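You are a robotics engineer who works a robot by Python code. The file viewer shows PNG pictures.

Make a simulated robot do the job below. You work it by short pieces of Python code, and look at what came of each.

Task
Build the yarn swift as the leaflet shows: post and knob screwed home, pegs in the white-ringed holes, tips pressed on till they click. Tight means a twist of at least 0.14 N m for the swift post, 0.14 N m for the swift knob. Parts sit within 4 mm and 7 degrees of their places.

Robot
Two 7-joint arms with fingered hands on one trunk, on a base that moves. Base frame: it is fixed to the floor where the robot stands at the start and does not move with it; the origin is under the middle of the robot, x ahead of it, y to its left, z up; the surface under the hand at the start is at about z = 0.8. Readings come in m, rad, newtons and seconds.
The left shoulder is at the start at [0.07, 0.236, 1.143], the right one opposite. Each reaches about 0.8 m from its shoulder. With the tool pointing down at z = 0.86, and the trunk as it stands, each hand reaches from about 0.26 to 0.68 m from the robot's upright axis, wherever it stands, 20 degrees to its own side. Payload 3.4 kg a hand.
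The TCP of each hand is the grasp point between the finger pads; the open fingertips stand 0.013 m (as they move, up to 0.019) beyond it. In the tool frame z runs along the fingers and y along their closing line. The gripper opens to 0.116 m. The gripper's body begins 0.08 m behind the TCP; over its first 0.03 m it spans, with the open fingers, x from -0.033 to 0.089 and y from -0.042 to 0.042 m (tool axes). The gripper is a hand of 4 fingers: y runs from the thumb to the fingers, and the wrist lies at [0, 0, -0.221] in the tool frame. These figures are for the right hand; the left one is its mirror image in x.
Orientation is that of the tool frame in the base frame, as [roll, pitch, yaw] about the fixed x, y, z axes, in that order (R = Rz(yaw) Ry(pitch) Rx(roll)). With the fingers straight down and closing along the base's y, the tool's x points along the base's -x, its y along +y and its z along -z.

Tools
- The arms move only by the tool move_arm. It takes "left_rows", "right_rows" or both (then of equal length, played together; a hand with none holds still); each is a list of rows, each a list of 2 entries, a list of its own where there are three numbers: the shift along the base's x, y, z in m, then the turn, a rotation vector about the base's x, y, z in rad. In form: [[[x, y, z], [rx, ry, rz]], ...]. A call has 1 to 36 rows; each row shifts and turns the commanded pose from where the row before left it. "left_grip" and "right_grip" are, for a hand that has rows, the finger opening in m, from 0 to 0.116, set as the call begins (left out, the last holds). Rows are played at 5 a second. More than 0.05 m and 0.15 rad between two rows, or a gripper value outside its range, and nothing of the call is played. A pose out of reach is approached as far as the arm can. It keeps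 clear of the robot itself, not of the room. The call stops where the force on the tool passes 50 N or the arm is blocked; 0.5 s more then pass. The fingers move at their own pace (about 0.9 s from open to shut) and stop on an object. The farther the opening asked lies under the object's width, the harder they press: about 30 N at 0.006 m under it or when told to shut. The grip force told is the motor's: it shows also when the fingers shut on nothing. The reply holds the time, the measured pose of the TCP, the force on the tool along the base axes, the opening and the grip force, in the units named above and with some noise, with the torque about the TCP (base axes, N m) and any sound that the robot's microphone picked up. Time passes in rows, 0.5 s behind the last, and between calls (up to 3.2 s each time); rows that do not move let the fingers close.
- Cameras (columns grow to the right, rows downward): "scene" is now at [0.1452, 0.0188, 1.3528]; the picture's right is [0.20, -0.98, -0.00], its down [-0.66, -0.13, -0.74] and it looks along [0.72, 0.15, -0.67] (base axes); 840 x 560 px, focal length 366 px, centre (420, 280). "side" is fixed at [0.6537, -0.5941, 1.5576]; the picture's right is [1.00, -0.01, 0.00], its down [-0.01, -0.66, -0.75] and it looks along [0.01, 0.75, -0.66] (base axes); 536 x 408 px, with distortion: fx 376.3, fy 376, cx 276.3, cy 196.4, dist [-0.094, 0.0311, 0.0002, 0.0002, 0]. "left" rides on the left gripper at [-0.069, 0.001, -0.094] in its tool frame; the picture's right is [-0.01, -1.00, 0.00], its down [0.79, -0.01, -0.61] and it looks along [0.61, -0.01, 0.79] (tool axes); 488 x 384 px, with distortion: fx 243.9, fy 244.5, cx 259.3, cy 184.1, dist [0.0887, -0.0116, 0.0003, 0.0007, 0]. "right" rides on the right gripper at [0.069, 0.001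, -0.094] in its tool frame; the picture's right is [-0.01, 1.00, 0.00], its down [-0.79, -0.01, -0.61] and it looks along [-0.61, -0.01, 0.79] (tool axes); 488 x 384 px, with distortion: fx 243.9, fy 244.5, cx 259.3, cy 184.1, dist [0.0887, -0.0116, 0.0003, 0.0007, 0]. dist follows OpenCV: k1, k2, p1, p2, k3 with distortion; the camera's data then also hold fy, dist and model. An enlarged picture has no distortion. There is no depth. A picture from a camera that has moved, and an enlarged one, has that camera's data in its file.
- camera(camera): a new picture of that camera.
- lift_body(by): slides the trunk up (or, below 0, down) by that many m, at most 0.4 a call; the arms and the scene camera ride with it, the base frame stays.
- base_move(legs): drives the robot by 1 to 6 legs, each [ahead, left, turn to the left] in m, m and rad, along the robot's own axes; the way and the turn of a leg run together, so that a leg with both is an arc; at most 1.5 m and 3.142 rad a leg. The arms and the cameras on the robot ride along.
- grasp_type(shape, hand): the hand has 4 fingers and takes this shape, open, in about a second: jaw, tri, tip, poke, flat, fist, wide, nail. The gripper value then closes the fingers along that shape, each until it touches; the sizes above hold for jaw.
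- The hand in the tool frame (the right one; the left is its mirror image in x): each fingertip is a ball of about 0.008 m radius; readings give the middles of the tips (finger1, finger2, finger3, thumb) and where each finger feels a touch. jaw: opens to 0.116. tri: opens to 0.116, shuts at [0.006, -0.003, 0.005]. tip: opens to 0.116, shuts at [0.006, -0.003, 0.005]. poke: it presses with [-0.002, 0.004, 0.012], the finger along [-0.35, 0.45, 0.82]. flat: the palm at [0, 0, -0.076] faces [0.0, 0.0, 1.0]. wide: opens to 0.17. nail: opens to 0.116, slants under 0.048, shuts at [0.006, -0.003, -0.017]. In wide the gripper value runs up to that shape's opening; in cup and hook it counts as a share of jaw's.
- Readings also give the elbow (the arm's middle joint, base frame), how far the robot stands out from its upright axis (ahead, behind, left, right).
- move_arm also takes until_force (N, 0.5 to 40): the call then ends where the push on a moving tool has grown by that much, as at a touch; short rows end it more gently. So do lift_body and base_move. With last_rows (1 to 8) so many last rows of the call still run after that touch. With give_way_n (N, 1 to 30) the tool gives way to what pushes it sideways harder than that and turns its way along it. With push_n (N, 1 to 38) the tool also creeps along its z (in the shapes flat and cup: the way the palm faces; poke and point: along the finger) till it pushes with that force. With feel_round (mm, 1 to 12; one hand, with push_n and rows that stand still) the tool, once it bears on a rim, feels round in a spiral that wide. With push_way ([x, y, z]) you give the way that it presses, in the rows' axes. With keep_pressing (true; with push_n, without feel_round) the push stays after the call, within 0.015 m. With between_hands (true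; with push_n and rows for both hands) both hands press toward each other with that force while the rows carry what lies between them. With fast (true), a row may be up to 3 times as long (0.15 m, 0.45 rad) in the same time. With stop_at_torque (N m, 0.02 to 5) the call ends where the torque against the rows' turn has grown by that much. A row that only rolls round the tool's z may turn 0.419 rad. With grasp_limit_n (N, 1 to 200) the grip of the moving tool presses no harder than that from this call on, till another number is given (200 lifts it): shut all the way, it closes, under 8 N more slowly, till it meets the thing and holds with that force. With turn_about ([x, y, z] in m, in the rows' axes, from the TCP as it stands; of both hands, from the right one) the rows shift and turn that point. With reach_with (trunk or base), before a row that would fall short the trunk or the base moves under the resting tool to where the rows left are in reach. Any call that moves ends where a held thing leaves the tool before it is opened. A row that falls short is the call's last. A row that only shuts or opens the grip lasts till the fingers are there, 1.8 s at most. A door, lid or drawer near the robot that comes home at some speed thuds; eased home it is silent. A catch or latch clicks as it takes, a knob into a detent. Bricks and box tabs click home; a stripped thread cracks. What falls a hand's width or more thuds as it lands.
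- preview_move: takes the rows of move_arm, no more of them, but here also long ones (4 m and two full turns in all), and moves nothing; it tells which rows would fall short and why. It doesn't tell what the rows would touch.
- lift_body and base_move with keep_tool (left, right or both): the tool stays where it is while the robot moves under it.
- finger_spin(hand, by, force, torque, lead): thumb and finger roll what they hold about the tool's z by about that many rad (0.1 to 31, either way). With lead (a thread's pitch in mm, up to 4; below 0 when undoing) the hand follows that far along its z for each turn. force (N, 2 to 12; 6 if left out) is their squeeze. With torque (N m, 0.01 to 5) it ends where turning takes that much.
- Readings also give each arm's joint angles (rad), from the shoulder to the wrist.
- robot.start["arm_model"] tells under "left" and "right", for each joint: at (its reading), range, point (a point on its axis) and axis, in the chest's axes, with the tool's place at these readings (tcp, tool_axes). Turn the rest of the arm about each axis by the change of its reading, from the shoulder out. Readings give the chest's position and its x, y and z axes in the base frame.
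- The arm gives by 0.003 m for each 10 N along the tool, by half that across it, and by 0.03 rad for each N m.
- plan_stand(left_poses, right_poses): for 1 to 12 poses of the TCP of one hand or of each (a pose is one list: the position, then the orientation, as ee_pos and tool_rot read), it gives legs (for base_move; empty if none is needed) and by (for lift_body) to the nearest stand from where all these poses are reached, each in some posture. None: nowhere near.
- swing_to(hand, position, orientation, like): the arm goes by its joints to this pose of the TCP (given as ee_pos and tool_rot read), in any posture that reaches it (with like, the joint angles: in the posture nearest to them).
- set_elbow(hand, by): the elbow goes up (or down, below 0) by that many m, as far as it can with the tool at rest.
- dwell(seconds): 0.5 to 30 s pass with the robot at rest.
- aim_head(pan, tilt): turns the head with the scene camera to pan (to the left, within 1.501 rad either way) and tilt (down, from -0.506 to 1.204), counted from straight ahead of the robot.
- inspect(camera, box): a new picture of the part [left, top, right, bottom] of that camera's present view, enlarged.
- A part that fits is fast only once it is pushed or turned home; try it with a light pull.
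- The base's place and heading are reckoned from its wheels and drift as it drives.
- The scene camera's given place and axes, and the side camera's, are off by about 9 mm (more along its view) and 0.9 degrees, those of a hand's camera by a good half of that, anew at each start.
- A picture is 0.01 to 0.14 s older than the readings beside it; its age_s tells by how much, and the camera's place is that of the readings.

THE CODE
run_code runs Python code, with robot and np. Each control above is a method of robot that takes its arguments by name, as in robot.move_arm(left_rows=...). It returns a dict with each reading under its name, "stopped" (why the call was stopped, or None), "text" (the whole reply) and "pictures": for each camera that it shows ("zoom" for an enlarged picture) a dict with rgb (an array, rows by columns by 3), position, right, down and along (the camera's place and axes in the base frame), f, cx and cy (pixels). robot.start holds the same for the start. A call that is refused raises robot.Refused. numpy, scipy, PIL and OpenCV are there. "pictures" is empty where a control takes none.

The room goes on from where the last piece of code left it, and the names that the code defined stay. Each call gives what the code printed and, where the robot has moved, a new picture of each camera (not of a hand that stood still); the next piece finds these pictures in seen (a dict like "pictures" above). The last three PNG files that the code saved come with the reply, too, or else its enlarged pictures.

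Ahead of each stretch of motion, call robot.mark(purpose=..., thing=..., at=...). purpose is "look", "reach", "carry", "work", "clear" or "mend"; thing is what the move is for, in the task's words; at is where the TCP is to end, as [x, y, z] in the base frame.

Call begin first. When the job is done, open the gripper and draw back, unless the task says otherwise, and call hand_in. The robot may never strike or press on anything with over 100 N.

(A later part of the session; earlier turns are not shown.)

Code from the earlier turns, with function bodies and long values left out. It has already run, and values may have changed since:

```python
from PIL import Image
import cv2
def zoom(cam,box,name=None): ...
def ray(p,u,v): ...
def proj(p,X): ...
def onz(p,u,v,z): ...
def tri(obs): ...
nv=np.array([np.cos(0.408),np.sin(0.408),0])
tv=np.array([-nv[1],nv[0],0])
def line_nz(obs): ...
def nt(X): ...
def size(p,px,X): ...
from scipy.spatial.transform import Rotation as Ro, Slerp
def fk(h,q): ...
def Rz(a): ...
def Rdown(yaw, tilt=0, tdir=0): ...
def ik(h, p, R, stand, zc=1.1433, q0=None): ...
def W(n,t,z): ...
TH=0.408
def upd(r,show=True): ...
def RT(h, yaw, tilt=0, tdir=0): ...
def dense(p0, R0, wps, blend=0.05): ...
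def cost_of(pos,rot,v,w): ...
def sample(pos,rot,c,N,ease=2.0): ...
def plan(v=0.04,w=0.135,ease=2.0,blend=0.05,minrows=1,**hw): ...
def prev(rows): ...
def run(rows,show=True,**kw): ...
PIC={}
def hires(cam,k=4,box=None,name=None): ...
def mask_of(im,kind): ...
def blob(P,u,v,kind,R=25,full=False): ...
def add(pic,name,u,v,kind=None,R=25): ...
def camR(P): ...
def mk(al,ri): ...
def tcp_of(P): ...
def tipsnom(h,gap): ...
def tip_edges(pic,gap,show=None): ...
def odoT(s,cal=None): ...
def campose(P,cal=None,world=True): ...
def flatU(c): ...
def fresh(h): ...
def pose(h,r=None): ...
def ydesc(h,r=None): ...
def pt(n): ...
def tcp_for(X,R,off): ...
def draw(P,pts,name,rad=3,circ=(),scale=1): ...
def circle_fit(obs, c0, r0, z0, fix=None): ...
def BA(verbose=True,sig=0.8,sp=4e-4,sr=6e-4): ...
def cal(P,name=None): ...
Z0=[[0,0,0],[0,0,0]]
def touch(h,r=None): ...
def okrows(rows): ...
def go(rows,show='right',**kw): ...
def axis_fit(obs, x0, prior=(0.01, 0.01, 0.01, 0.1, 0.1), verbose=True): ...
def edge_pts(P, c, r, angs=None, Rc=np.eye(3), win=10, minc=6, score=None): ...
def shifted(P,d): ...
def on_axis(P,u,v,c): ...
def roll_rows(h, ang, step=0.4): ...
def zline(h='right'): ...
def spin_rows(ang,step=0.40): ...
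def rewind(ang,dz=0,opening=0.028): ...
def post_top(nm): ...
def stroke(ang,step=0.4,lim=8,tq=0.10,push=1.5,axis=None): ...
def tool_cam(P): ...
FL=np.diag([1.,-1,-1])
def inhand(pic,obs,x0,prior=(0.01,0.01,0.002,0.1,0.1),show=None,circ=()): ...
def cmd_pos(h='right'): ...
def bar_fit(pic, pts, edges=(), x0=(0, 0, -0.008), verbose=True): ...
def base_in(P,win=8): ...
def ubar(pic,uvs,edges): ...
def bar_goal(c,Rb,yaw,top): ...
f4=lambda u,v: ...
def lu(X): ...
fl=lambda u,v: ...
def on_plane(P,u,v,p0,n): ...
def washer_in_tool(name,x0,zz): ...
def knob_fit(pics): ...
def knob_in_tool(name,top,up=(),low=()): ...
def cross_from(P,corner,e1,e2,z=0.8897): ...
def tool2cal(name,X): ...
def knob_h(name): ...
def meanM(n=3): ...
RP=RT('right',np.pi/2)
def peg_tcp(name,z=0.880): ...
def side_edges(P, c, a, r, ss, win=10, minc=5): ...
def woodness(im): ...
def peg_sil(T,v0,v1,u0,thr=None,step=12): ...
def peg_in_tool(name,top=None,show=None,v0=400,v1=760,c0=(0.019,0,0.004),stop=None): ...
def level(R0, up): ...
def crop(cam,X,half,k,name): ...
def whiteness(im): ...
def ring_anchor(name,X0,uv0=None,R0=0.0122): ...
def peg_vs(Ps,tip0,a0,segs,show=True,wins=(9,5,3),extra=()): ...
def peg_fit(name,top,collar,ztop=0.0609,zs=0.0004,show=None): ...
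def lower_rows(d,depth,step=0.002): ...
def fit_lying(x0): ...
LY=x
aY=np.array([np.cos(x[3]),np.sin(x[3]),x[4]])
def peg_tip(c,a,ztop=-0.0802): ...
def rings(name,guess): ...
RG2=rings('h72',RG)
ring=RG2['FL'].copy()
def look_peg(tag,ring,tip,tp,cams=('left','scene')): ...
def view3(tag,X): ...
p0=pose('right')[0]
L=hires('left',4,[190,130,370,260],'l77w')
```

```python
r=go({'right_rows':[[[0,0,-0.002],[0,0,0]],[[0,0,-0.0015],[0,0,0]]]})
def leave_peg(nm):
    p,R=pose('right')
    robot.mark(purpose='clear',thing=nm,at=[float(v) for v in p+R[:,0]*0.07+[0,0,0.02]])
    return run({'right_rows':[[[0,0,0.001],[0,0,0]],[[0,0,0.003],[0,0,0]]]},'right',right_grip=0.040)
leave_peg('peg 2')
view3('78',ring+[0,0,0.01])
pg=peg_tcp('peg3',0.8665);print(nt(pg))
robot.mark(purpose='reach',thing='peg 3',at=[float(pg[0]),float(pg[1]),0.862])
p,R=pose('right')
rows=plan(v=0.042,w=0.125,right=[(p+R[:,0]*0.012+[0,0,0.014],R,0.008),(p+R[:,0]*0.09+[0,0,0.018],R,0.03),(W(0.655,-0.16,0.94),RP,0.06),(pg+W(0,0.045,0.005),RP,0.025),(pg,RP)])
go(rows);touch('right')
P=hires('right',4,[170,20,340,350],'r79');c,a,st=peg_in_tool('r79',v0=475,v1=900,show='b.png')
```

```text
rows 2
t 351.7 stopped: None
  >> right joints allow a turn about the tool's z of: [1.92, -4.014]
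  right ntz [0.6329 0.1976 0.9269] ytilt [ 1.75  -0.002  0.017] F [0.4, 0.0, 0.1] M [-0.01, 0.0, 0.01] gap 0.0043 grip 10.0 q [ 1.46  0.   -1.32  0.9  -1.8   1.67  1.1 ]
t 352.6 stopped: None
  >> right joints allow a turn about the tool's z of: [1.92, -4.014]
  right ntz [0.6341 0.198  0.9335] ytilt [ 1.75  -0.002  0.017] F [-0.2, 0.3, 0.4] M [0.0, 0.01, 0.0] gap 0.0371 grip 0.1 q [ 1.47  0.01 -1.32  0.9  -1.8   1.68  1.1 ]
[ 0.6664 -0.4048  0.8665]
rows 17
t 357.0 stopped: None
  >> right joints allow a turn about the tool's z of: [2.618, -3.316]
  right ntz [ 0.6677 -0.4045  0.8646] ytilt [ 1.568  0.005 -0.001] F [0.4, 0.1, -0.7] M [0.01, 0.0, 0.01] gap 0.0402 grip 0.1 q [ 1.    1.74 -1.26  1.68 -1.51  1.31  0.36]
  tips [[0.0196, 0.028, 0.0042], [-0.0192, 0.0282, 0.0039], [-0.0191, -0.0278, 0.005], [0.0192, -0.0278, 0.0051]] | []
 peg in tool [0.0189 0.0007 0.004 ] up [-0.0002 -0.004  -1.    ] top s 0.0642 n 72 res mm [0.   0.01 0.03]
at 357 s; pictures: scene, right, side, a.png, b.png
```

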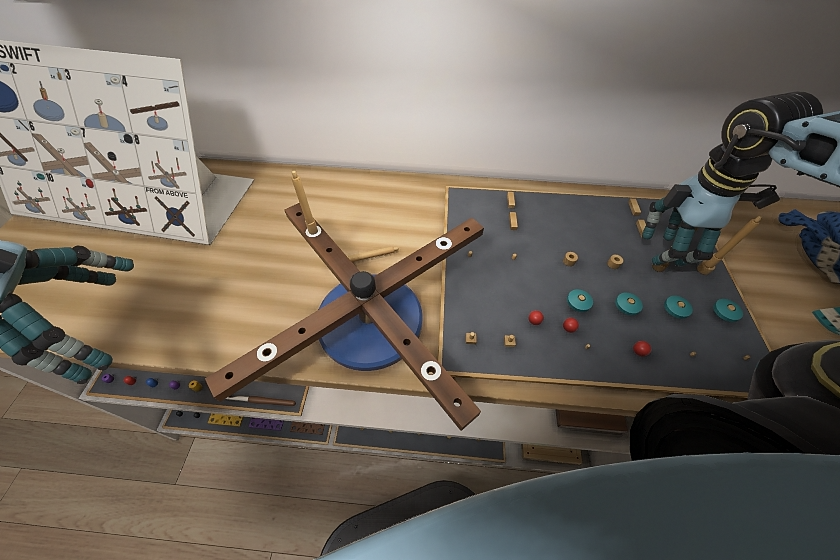

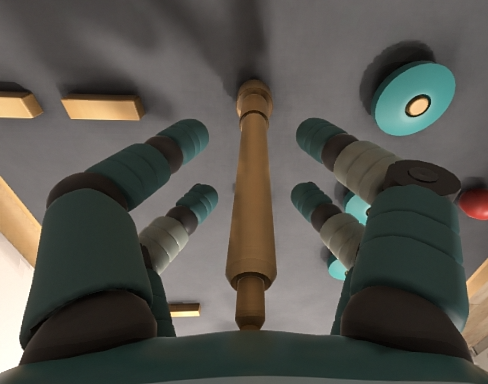

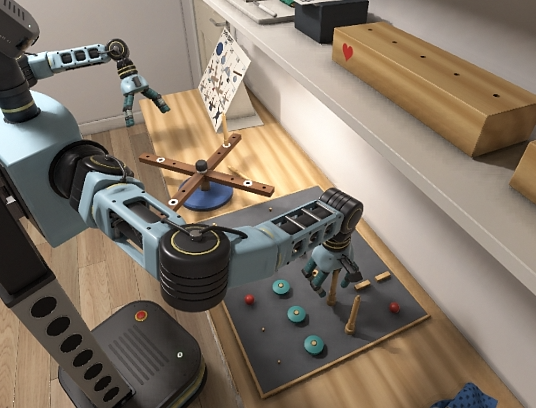

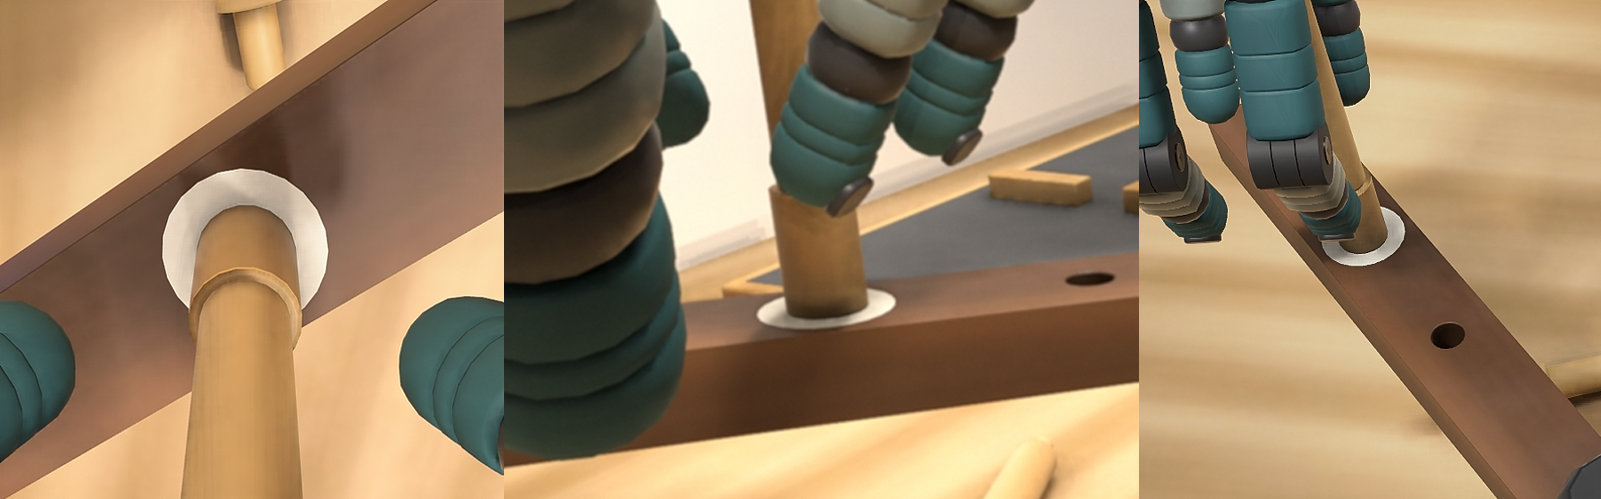

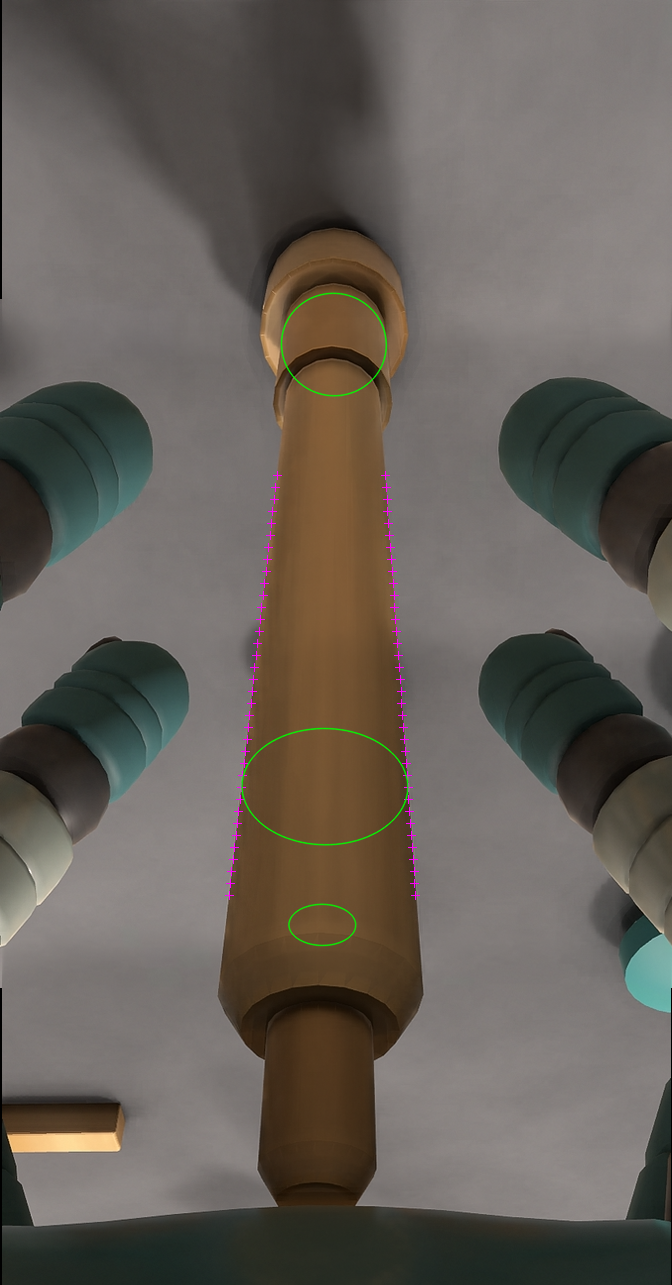

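```python
c,a,st=peg_in_tool('r79',(317,1203),v0=475,v1=900);ztop=(c+a*st)[2];print(ztop)
def take_peg(tag,nm,c,ztop,dest):
    p,R=pose('right');d=R@np.array([c[0]-0.019,c[1]-0.0005,0])+[0,0,-(0.0797+ztop)];print(nt(d))
    r=run({'right_rows':[[list(d*0.6),[0,0,0]],[list(d*0.4),[0,0,0]],Z0]},'right',right_grip=0.022)
    hires('right',4,[170,20,340,350],'r'+tag+'a');c,a,st=peg_in_tool('r'+tag+'a',v0=520,v1=950)
    rows=[Z0]*7
    if abs(c[0]-0.019)>0.0007: rows[0]=[list(R@np.array([c[0]-0.019,0,0])),[0,0,0]]
    r=run({'right_rows':rows},'right',right_grip=0.0,grasp_limit_n=10);touch('right')
    hires('right',4,[170,20,340,350],'r'+tag+'b');c,a,st=peg_in_tool('r'+tag+'b',v0=520,v1=950)
    p,R=pose('right')
    assert abs(c[0]-0.019)<0.0015 and not r['stopped'] and r['right_finger_force']>4
    robot.mark(purpose='carry',thing=nm,at=[float(dest[0]),float(dest[1]),0.927])
    r=go(plan(v=0.018,right=[(p+[0,0,0.04],R,0.015),(p+W(-0.006,0.025,0.07),R)]));touch('right')
    hires('right',4,[170,20,340,350],'r'+tag+'c');return peg_in_tool('r'+tag+'c',v0=520,v1=900,show='a.png')
c,a,st=take_peg('80','peg 3',c,ztop,RG2['NL'])
S=hires('scene',3,[190,150,510,440],'h80');RG3=rings('h80',RG2)
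```

```text
peg in tool [0.0189 0.0007 0.004 ] up [-0.0002 -0.004  -1.    ] top s 0.0806 n 72 res mm [0.   0.01 0.03]
-0.07662168598644528
[-0.0002  0.0001 -0.0031]
t 358.2 stopped: None
  >> right joints allow a turn about the tool's z of: [2.618, -3.316]
  right ntz [ 0.6671 -0.4021  0.8613] ytilt [ 1.568  0.005 -0.001] F [0.6, -0.2, -0.2] M [0.01, 0.01, 0.02] gap 0.0216 grip 0.1 q [ 1.    1.74 -1.26  1.68 -1.51  1.3   0.36]
 peg in tool [0.0202 0.0007 0.004 ] up [-0.0033 -0.0032 -1.    ] top s 0.0642 n 72 res mm [0.01 0.02 0.06]
t 360.2 stopped: None
  >> right joints allow a turn about the tool's z of: [2.618, -3.316]
  right ntz [ 0.668  -0.4046  0.8621] ytilt [1.568 0.005 0.001] F [-1.3, 0.7, 0.0] M [0.04, 0.01, 0.02] gap 0.0065 grip 9.0 q [ 1.    1.74 -1.26  1.67 -1.51  1.3   0.36]
  tips [[0.0193, 0.0118, 0.0041], [-0.0194, 0.005, 0.0038], [-0.019, -0.007, 0.0038], [0.0191, -0.0105, 0.0039]] | ['right_mean force: [-0.2, 0.03, 0.59]', 'right_touch: [[0.0193, 0.007, 0.004], -, -, [0.0205, -0.0056, 0.0038]]']
 peg in tool [0.0199 0.0008 0.004 ] up [ 0.0053  0.0031 -1.    ] top s 0.0642 n 72 res mm [0.02 0.04 0.18]
rows 7
t 362.2 stopped: None
  >> right joints allow a turn about the tool's z of: [2.443, -3.316]
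  right ntz [ 0.6612 -0.3794  0.9332] ytilt [ 1.568  0.005 -0.001] F [0.1, -1.3, -0.1] M [0.02, 0.01, -0.04] gap 0.0063 grip 4.5 q [ 1.15  1.77 -1.19  1.77 -1.5   1.52  0.44]
  tips [[0.0193, 0.0132, 0.0037], [-0.0194, 0.005, 0.0038], [-0.019, -0.007, 0.0038], [0.0191, -0.0105, 0.0039]] | ['right_touch: [[0.0197, 0.007, 0.0037], -, -, [0.0195, -0.0054, 0.0045]]']
 peg in tool [0.0201 0.0007 0.004 ] up [ 0.0177  0.0084 -0.9998] top s 0.0642 n 64 res mm [0.02 0.05 0.09]
{'FL': [0.6368, 0.1811], 'FR': [0.6261, -0.0306], 'NL': [0.4252, 0.1935], 'NR': [0.4139, -0.0192]} [0.0003 0.0002 0.    ]
at 362 s; pictures: scene, right, side, a.png
```

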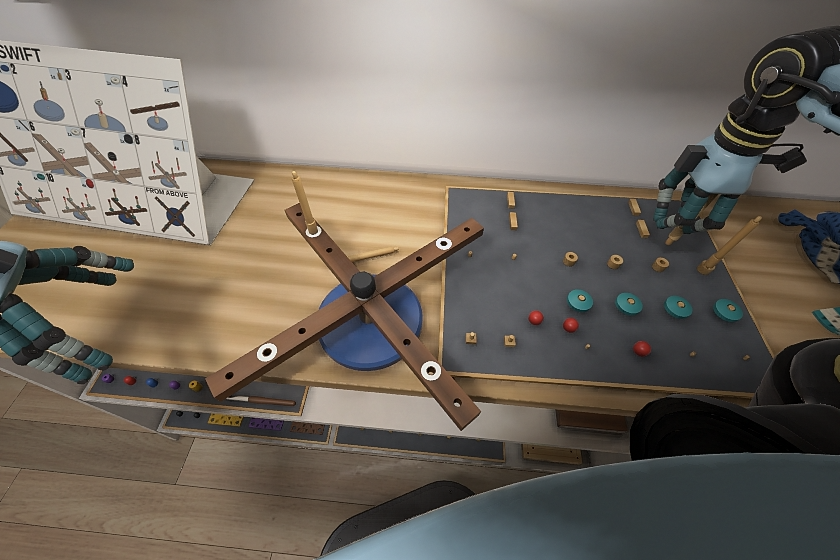

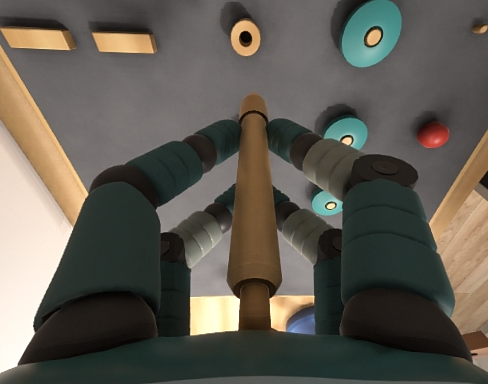

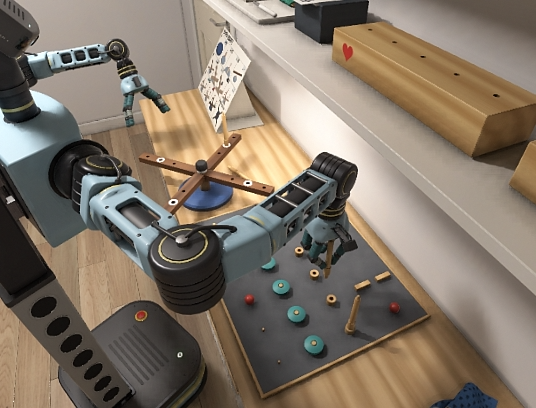

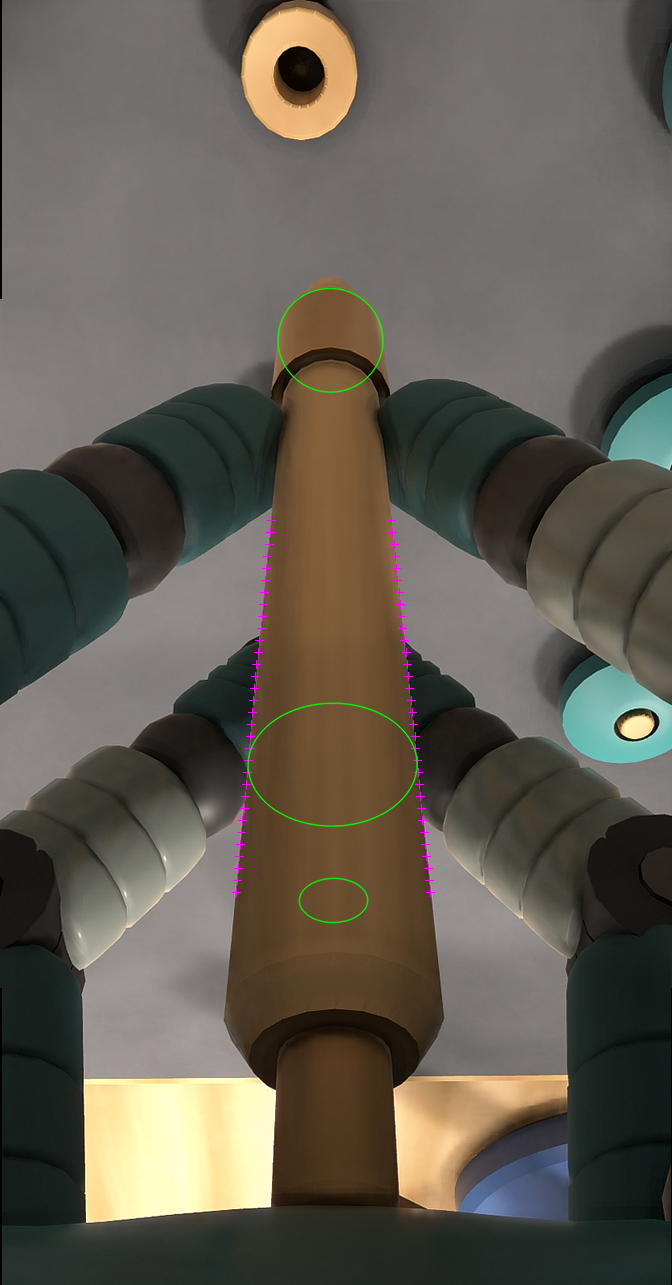

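```python
tip,tp=peg_tip(c,a,-0.0795);print(tip,tp)
ring=RG3['NL'].copy()
RQ=level(RT('right',1.9),a)
ph=tcp_for(ring+[0,0,0.0035],RQ,tip);print(nt(ph))
p,R=pose('right')
rows=plan(v=0.042,right=[(W(0.62,-0.29,0.965),R,0.05),(W(0.462,0.075,0.965),RQ,0.05),(np.r_[(ph+W(0.004,-0.016,0))[:2],0.960],RQ,0.015),(ph,RQ)])
go(rows);touch('right')
TI2,a2=look_peg('81',ring,tip,tp)
```

```text
[0.0192 0.0002 0.0545] [ 0.0216  0.0014 -0.0795]
[0.4193 0.2129 0.9473]
rows 18
t 367.1 stopped: None
  >> right joints allow a turn about the tool's z of: [1.396, -4.538]
  right ntz [0.4175 0.2127 0.9462] ytilt [ 1.896 -0.006 -0.019] F [0.4, -0.1, 0.6] M [-0.03, 0.03, 0.01] gap 0.0061 grip 4.0 q [ 1.55 -0.05 -1.48  1.51 -1.58  1.67  1.66]
  tips [[0.0195, 0.0121, 0.0046], [-0.0194, 0.005, 0.0038], [-0.019, -0.007, 0.0038], [0.0191, -0.0105, 0.0039]] | ['right_touch: [[0.0197, 0.0063, 0.004], -, -, [0.0193, -0.0059, 0.005]]']
   r81 ring [0.4261 0.1915 0.8897] r 0.0125 inl 36 / 38
from right cam [-0.0023  0.0013  0.0044] [ 0.0043 -0.0008  1.    ]
   l81 ring [0.4246 0.1909 0.8897] r 0.0127 inl 41 / 43
   h81 ring [0.4258 0.1936 0.8897] r 0.0125 inl 38 / 38
 fit ntz [0.4235 0.1943 0.8941] tilt n,t [0.0028 0.0012] +- [0.1 0.1 3.  3.1 3.6] res mm 0.42
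offset [-0.0017  0.0008  0.0044] [0.0028 0.0012 1.    ]
at 367 s; pictures: scene, right, side, a.png
```

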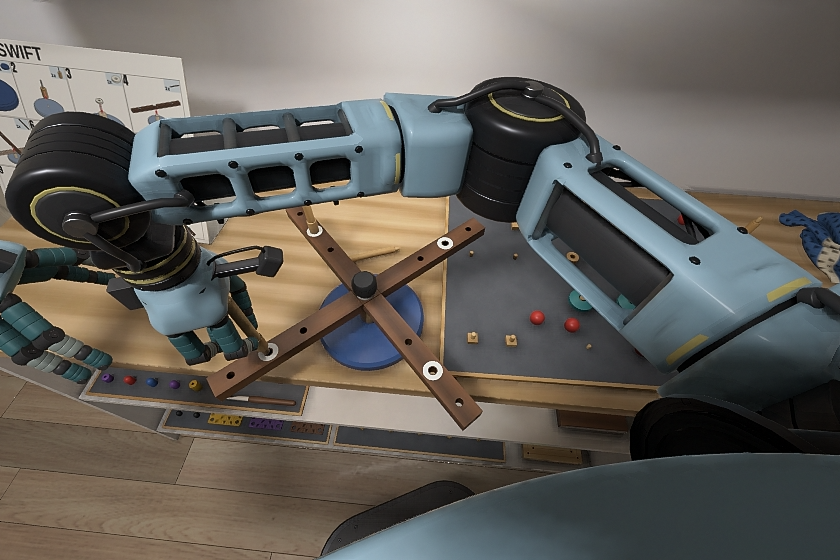

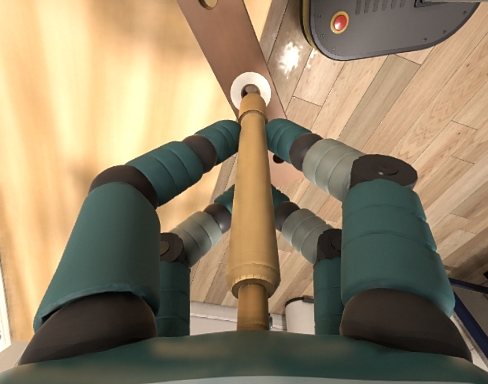

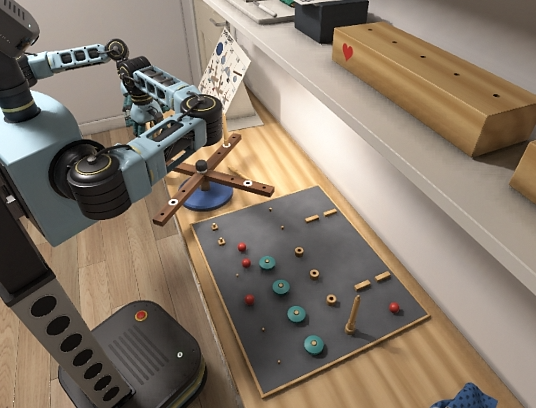

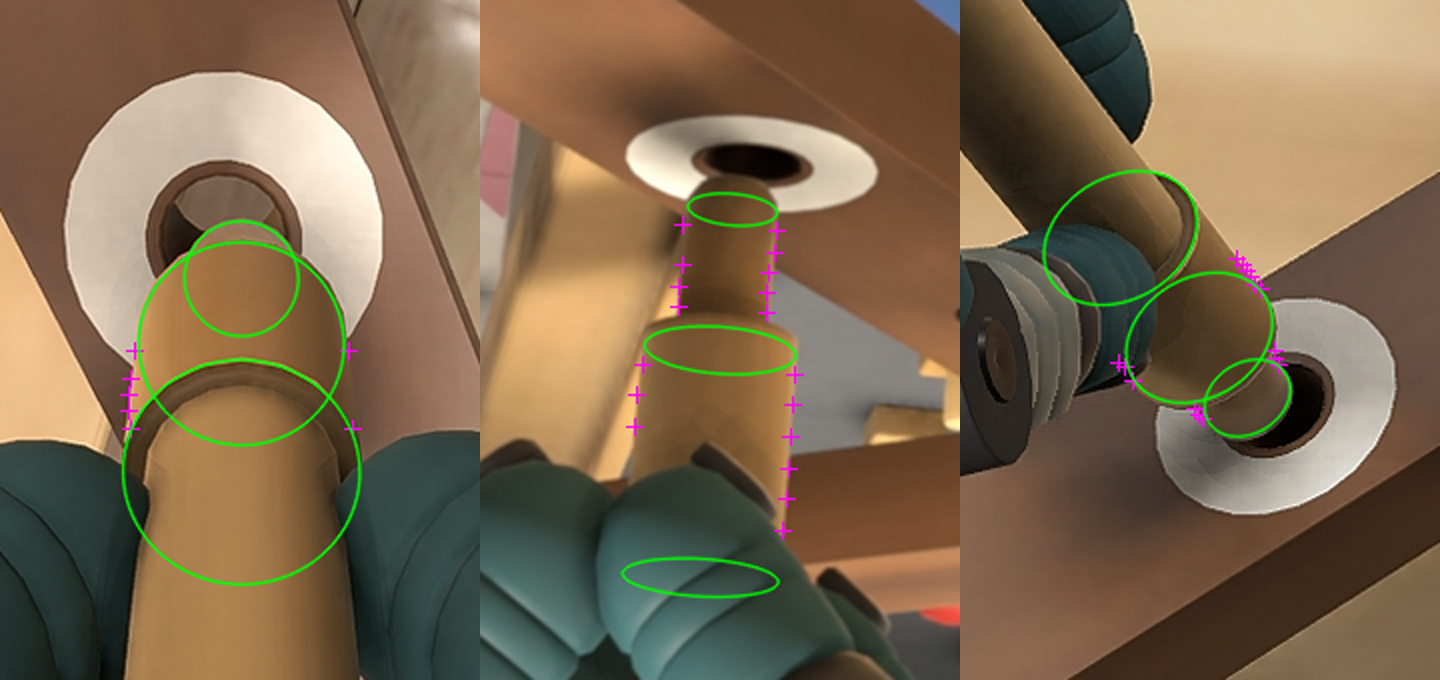

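```python
def into_mouth(d,depth=0.0068):
    d=np.r_[d[:2],0];p0=pose('right')[0];s=(depth-0.001)/4
    rows={'right_rows':[[list(d*0.7),[0,0,0]],[list(d*0.3+[0,0,-0.001]),[0,0,0]]]+[[[0,0,-s],[0,0,0]]]*4}
    r=go(rows,until_force=2.5);touch('right');print('sank',nt(p0-pose('right')[0]));return r
into_mouth(ring-TI2)
view3('82',ring+[0,0,0.01])
```

```text
rows 6
t 368.9 stopped: None
  >> right joints allow a turn about the tool's z of: [1.396, -4.538]
  right ntz [0.4197 0.2126 0.9392] ytilt [ 1.896 -0.004 -0.018] F [-0.9, -0.6, -0.4] M [0.03, 0.01, -0.01] gap 0.0061 grip 4.4 q [ 1.54 -0.05 -1.49  1.51 -1.59  1.66  1.65]
  tips [[0.0195, 0.0121, 0.0046], [-0.0194, 0.005, 0.0038], [-0.019, -0.007, 0.0038], [0.0191, -0.0105, 0.0039]] | ['right_touch: [[0.02, 0.0057, 0.0034], -, -, [0.0203, -0.0057, 0.0039]]']
sank [-0.0014  0.      0.0083]
at 369 s; pictures: scene, right, side, a.png
```

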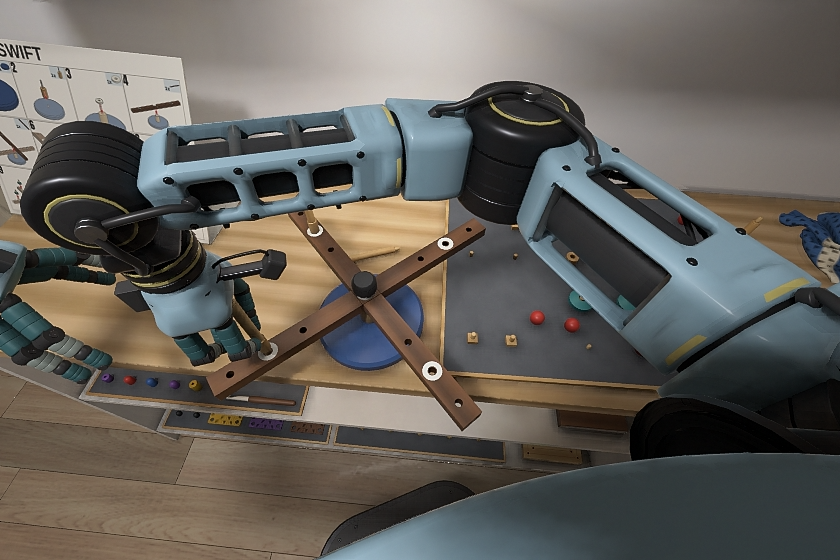

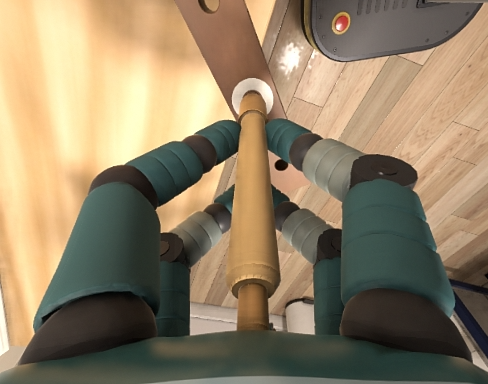

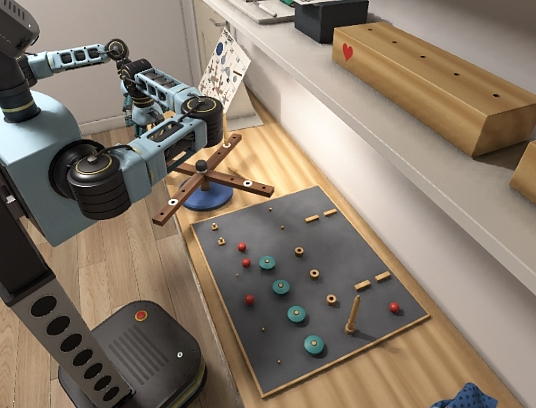

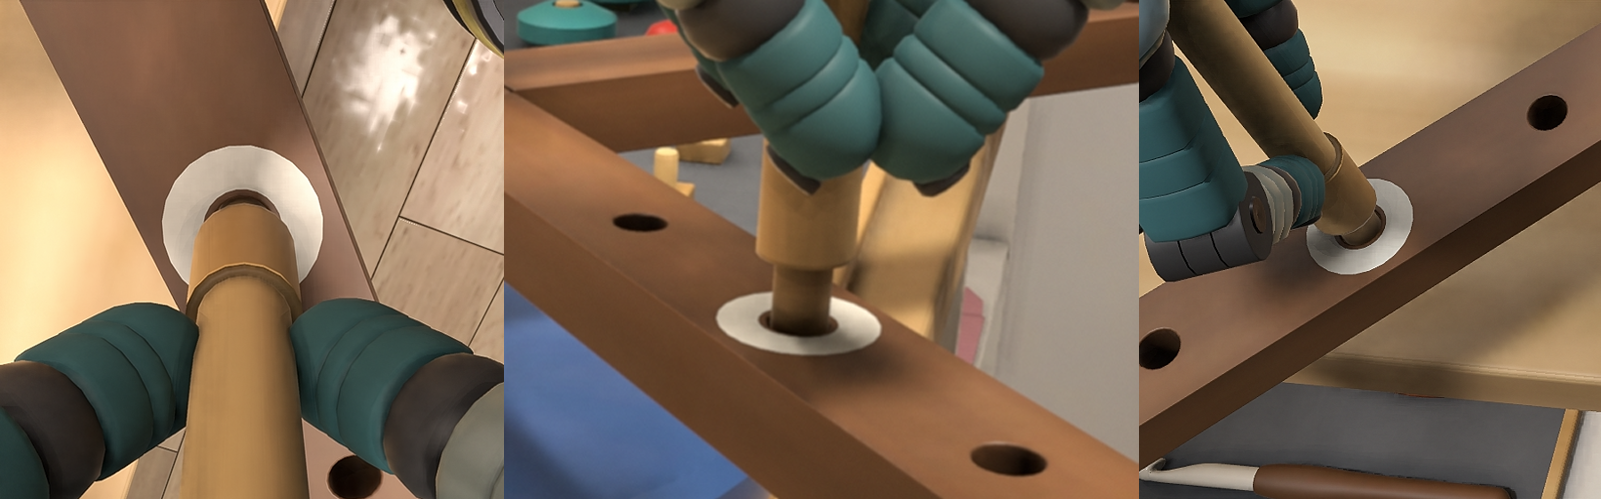

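```python
r=go({'right_rows':[[[0,0,-dz],[0,0,0]] for dz in (0.002,0.003,0.003,0.003,0.002)]},until_force=3);touch('right')
view3('83',ring+[0,0,0.01])
```

```text
rows 5
t 370.3 stopped: None
  >> right joints allow a turn about the tool's z of: [1.396, -4.538]
  right ntz [0.4198 0.2124 0.9265] ytilt [ 1.896 -0.006 -0.019] F [-0.3, -1.0, -0.9] M [0.0, 0.0, 0.0] gap 0.0061 grip 4.6 q [ 1.52 -0.04 -1.51  1.51 -1.61  1.64  1.65]
  tips [[0.0195, 0.0121, 0.0046], [-0.0194, 0.005, 0.0038], [-0.019, -0.007, 0.0038], [0.0191, -0.0105, 0.0039]] | ['right_touch: [[0.0197, 0.0056, 0.0034], -, -, [0.0203, -0.0061, 0.0037]]']
at 370 s; pictures: scene, right, side, a.png
```

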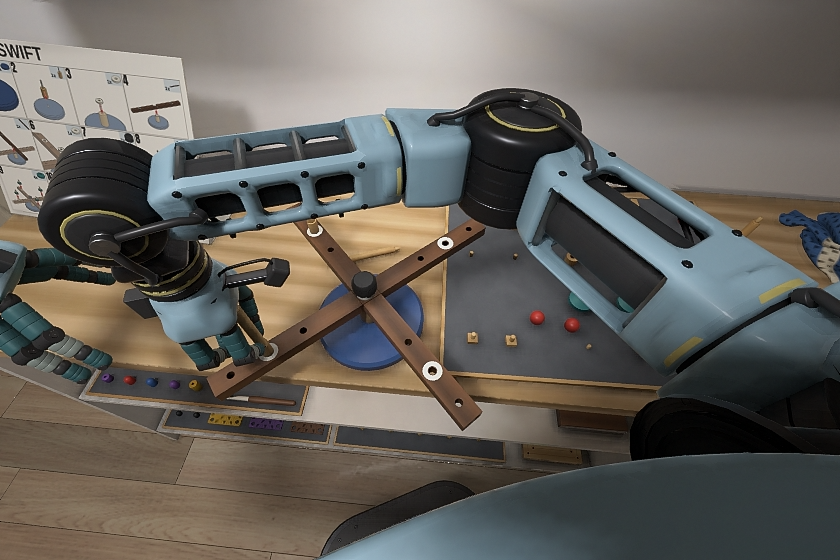

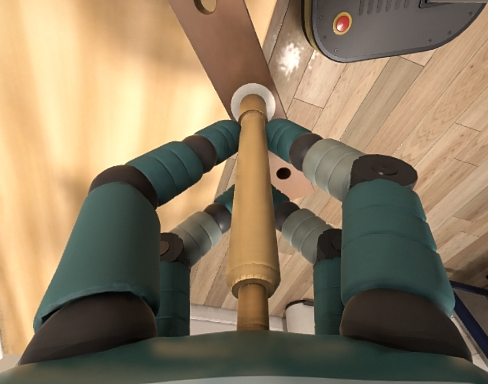

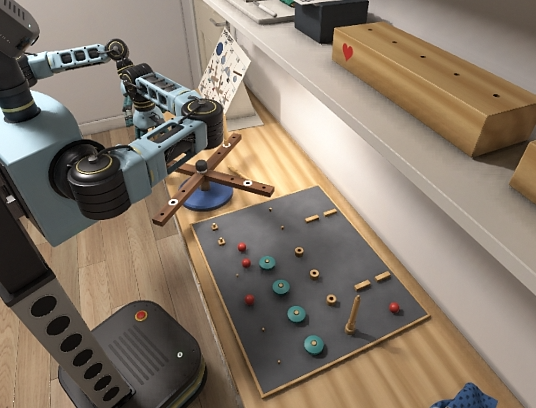

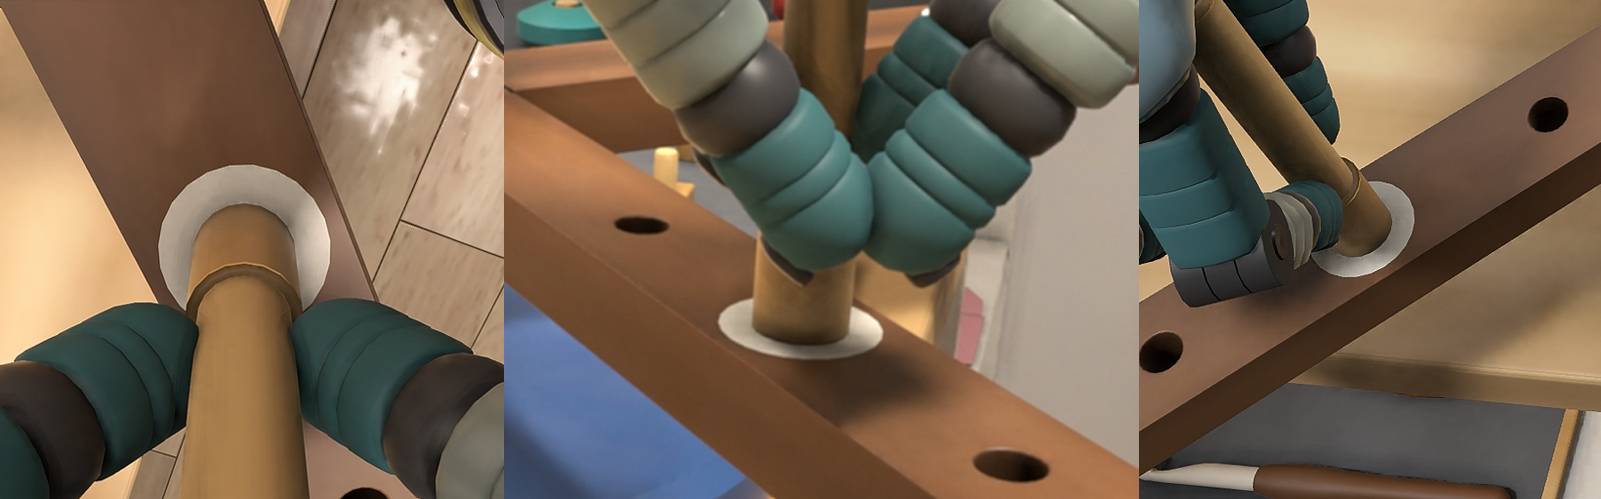

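```python
H=cal('h40');p40,R40=tcp_of(PIC['r40']);print(nt(p40))
Sd=cal('s40')
# knuckle of finger1 (near pair, +y side) and its middle joint
for nm,ob in dict(knuckle1=[(H,480,371),(Sd,141,242)]).items():
    X,e=tri(ob);print(nm,R40.T@(X-p40),e)
T=tool_cam(PIC['r36'])
Image.fromarray(cv2.resize(PIC['h40']['rgb'][200:420,270:560],None,fx=4,fy=4,interpolation=cv2.INTER_CUBIC)).save('a.png')
Image.fromarray(cv2.resize(PIC['s40']['rgb'][130:320,100:380],None,fx=4,fy=4,interpolation=cv2.INTER_CUBIC)).save('b.png')
# spheres of the finger joints in the hand camera (opening 0.040): centre from apparent size needs the radius, so use the x plane
for nm,uv in dict(dip=(733,262),dip_far=(663,447)).items():
    x=0.019 if nm=='dip' else -0.019
    print(nm,FL@on_plane(T,*uv,np.array([x,0,0]),np.array([1.,0,0])))
T=tool_cam(PIC['r34']);print('dip shut',FL@on_plane(T,583,252,np.array([0.019,0,0]),np.array([1.,0,0])))
```

```text
[ 0.7593 -0.1732  0.8021]
knuckle1 [ 0.017   0.0553 -0.0454] [0.0007043323430810104, 0.0007043323430807905]
dip [ 0.019   0.0412 -0.0288]
dip_far [-0.019   0.0417 -0.0251]
dip shut [ 0.019   0.0239 -0.0264]
at 370 s; pictures: a.png, b.png
```

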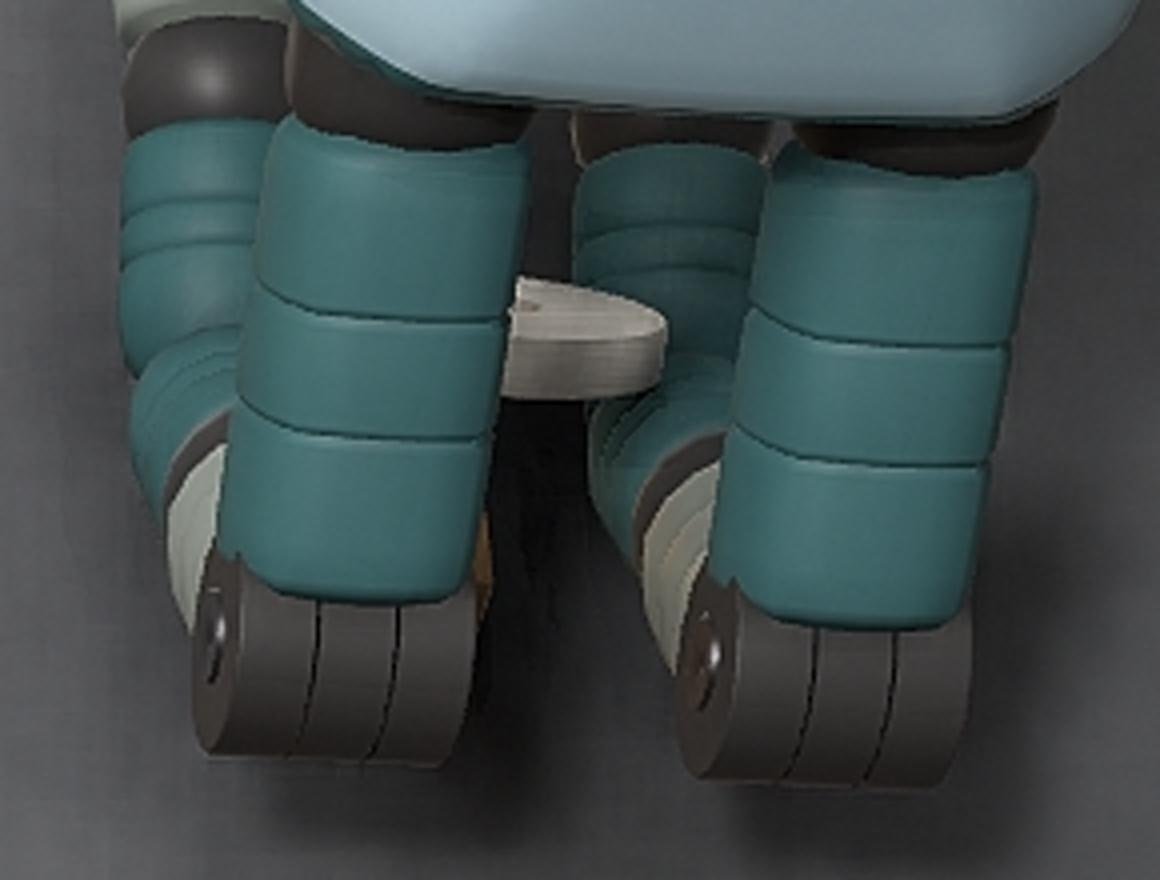

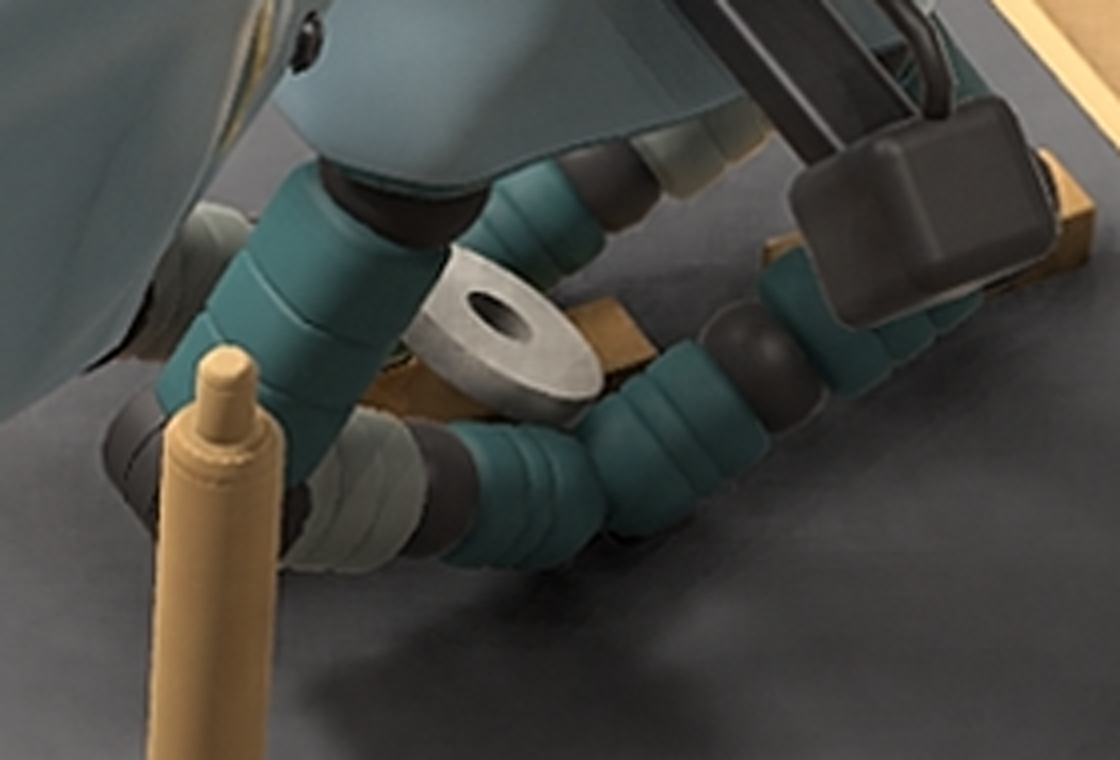

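```python
def RH(psi,pitch=0):
    # hand level, fingers along heading psi (table coords), camera on top
    z=np.cos(psi)*nv+np.sin(psi)*tv;x=np.array([0,0,1.]);return np.c_[x,np.cross(z,x),z]
Rpk=RT('right',LY[3]-TH+np.pi);print(Rpk[:,0],aY)
ppk=LY[:3]-aY/np.linalg.norm(aY)*0.053;ppk[2]=0.795;print(nt(ppk))
def prev(wps,**kw):
    p,R=pose('right');rows=[]
    for q,Q in wps:
        rows.append([list(q-p),list(Ro.from_matrix(Q@R.T).as_rotvec())]);p,R=q,Q
    t=robot.preview_move(right_rows=rows)['text'];print(t[:900]);return t
for psi in (np.pi/2,1.2):
    Rh=RH(psi);phh=tcp_for(RG3['FR']+[0,0,0.004],Rh,[-0.081,0,-0.017])
    prev([(W(0.50,0.08,0.95),Rpk),(ppk+[0,0,0.12],Rpk),(ppk,Rpk),(ppk+[0,0,0.14],Rpk),(W(0.63,-0.04,0.96),RT('right',3.2)),(W(0.62,-0.06,0.98),RT('right',psi+np.pi,0.6,psi)),(phh+[0,0,0.02],Rh),(phh-[0,0,0.02],Rh)])
```

```text
[ 0.691  -0.7228  0.    ] [ 0.691  -0.7228 -0.0102]
[0.6611 0.0992 0.795 ]
every row is in reach
right fingertips at the last pose, as now bent (base frame): [[0.59, 0.243, 0.974], [0.584, 0.241, 0.936], [0.573, 0.236, 0.936], [0.569, 0.234, 0.974]]
right hand would fall short: row 7, 8 (row 7: joint 7 at its end (1 is at the shoulder); short by 0.013 m and 0.262 rad; another posture of the arm reaches the last pose; with reach_with the robot looks for a place from which the rows are in reach)
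right fingertips at the last pose, as now bent (base frame): [[0.599, 0.241, 0.974], [0.592, 0.241, 0.936], [0.58, 0.24, 0.936], [0.576, 0.24, 0.974]]
at 370 s; pictures: scene, side
```

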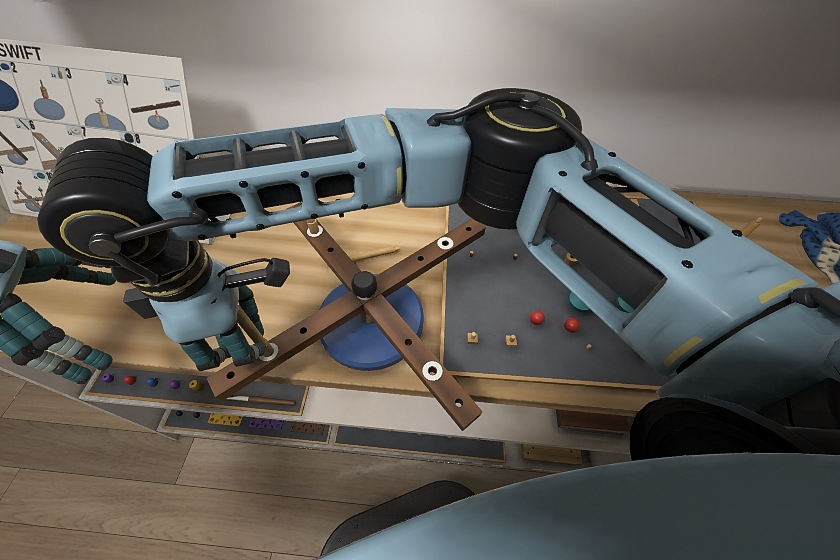

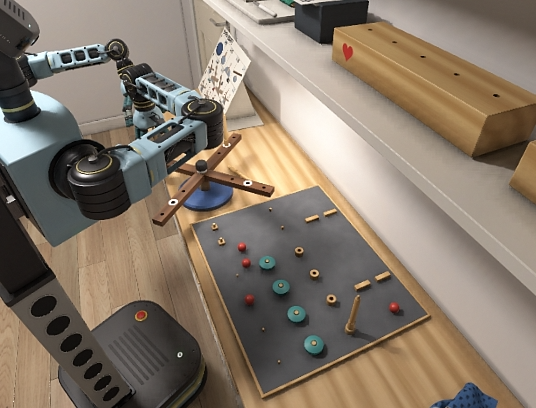

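```python
leave_peg('peg 3')
robot.mark(purpose='mend',thing='fallen peg 1',at=[float(v) for v in ppk])
p,R=pose('right')
pa=ppk+Rpk[:,0]*0.006;pa[2]=0.925
rows=plan(v=0.036,right=[(p+R[:,0]*0.012+[0,0,0.014],R,0.008),(p+R[:,0]*0.10+[0,0,0.024],R,0.03),(W(0.60,0.075,0.95),Rpk,0.04),(pa,Rpk)])
go(rows)
upd(robot.grasp_type(shape='nail',hand='right'),'right')
P=hires('right',3,[100,0,400,260],'r84');Image.fromarray(P['rgb']).save('a.png')
S=hires('scene',3,[190,150,510,440],'h84');Image.fromarray(S['rgb']).save('b.png')
```

```text
t 371.3 stopped: None
  >> right joints allow a turn about the tool's z of: [1.396, -4.538]
  right ntz [0.4204 0.2116 0.9302] ytilt [ 1.896 -0.006 -0.019] F [1.1, 0.1, 0.8] M [0.0, 0.01, 0.01] gap 0.0384 grip 0.0 q [ 1.53 -0.04 -1.51  1.52 -1.61  1.65  1.65]
rows 12
t 375.1 stopped: None
  >> right joints allow a turn about the tool's z of: [2.094, -3.84]
  right ntz [0.6632 0.0924 0.9249] ytilt [1.926 0.006 0.   ] F [0.9, 0.4, 0.7] M [-0.04, -0.03, -0.02] gap 0.0399 grip 0.0 q [ 1.51  0.41 -1.46  1.3  -1.65  1.64  0.95]
t 376.0 stopped: None
  right ntz [0.6632 0.0923 0.9249] ytilt [ 1.926  0.005 -0.   ] F [-0.3, 0.2, 0.8] M [-0.02, -0.02, -0.01] gap 0.1155 grip 0.0 q [ 1.51  0.41 -1.46  1.3  -1.65  1.64  0.95]
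at 376 s; pictures: scene, right, side, a.png, b.png
```

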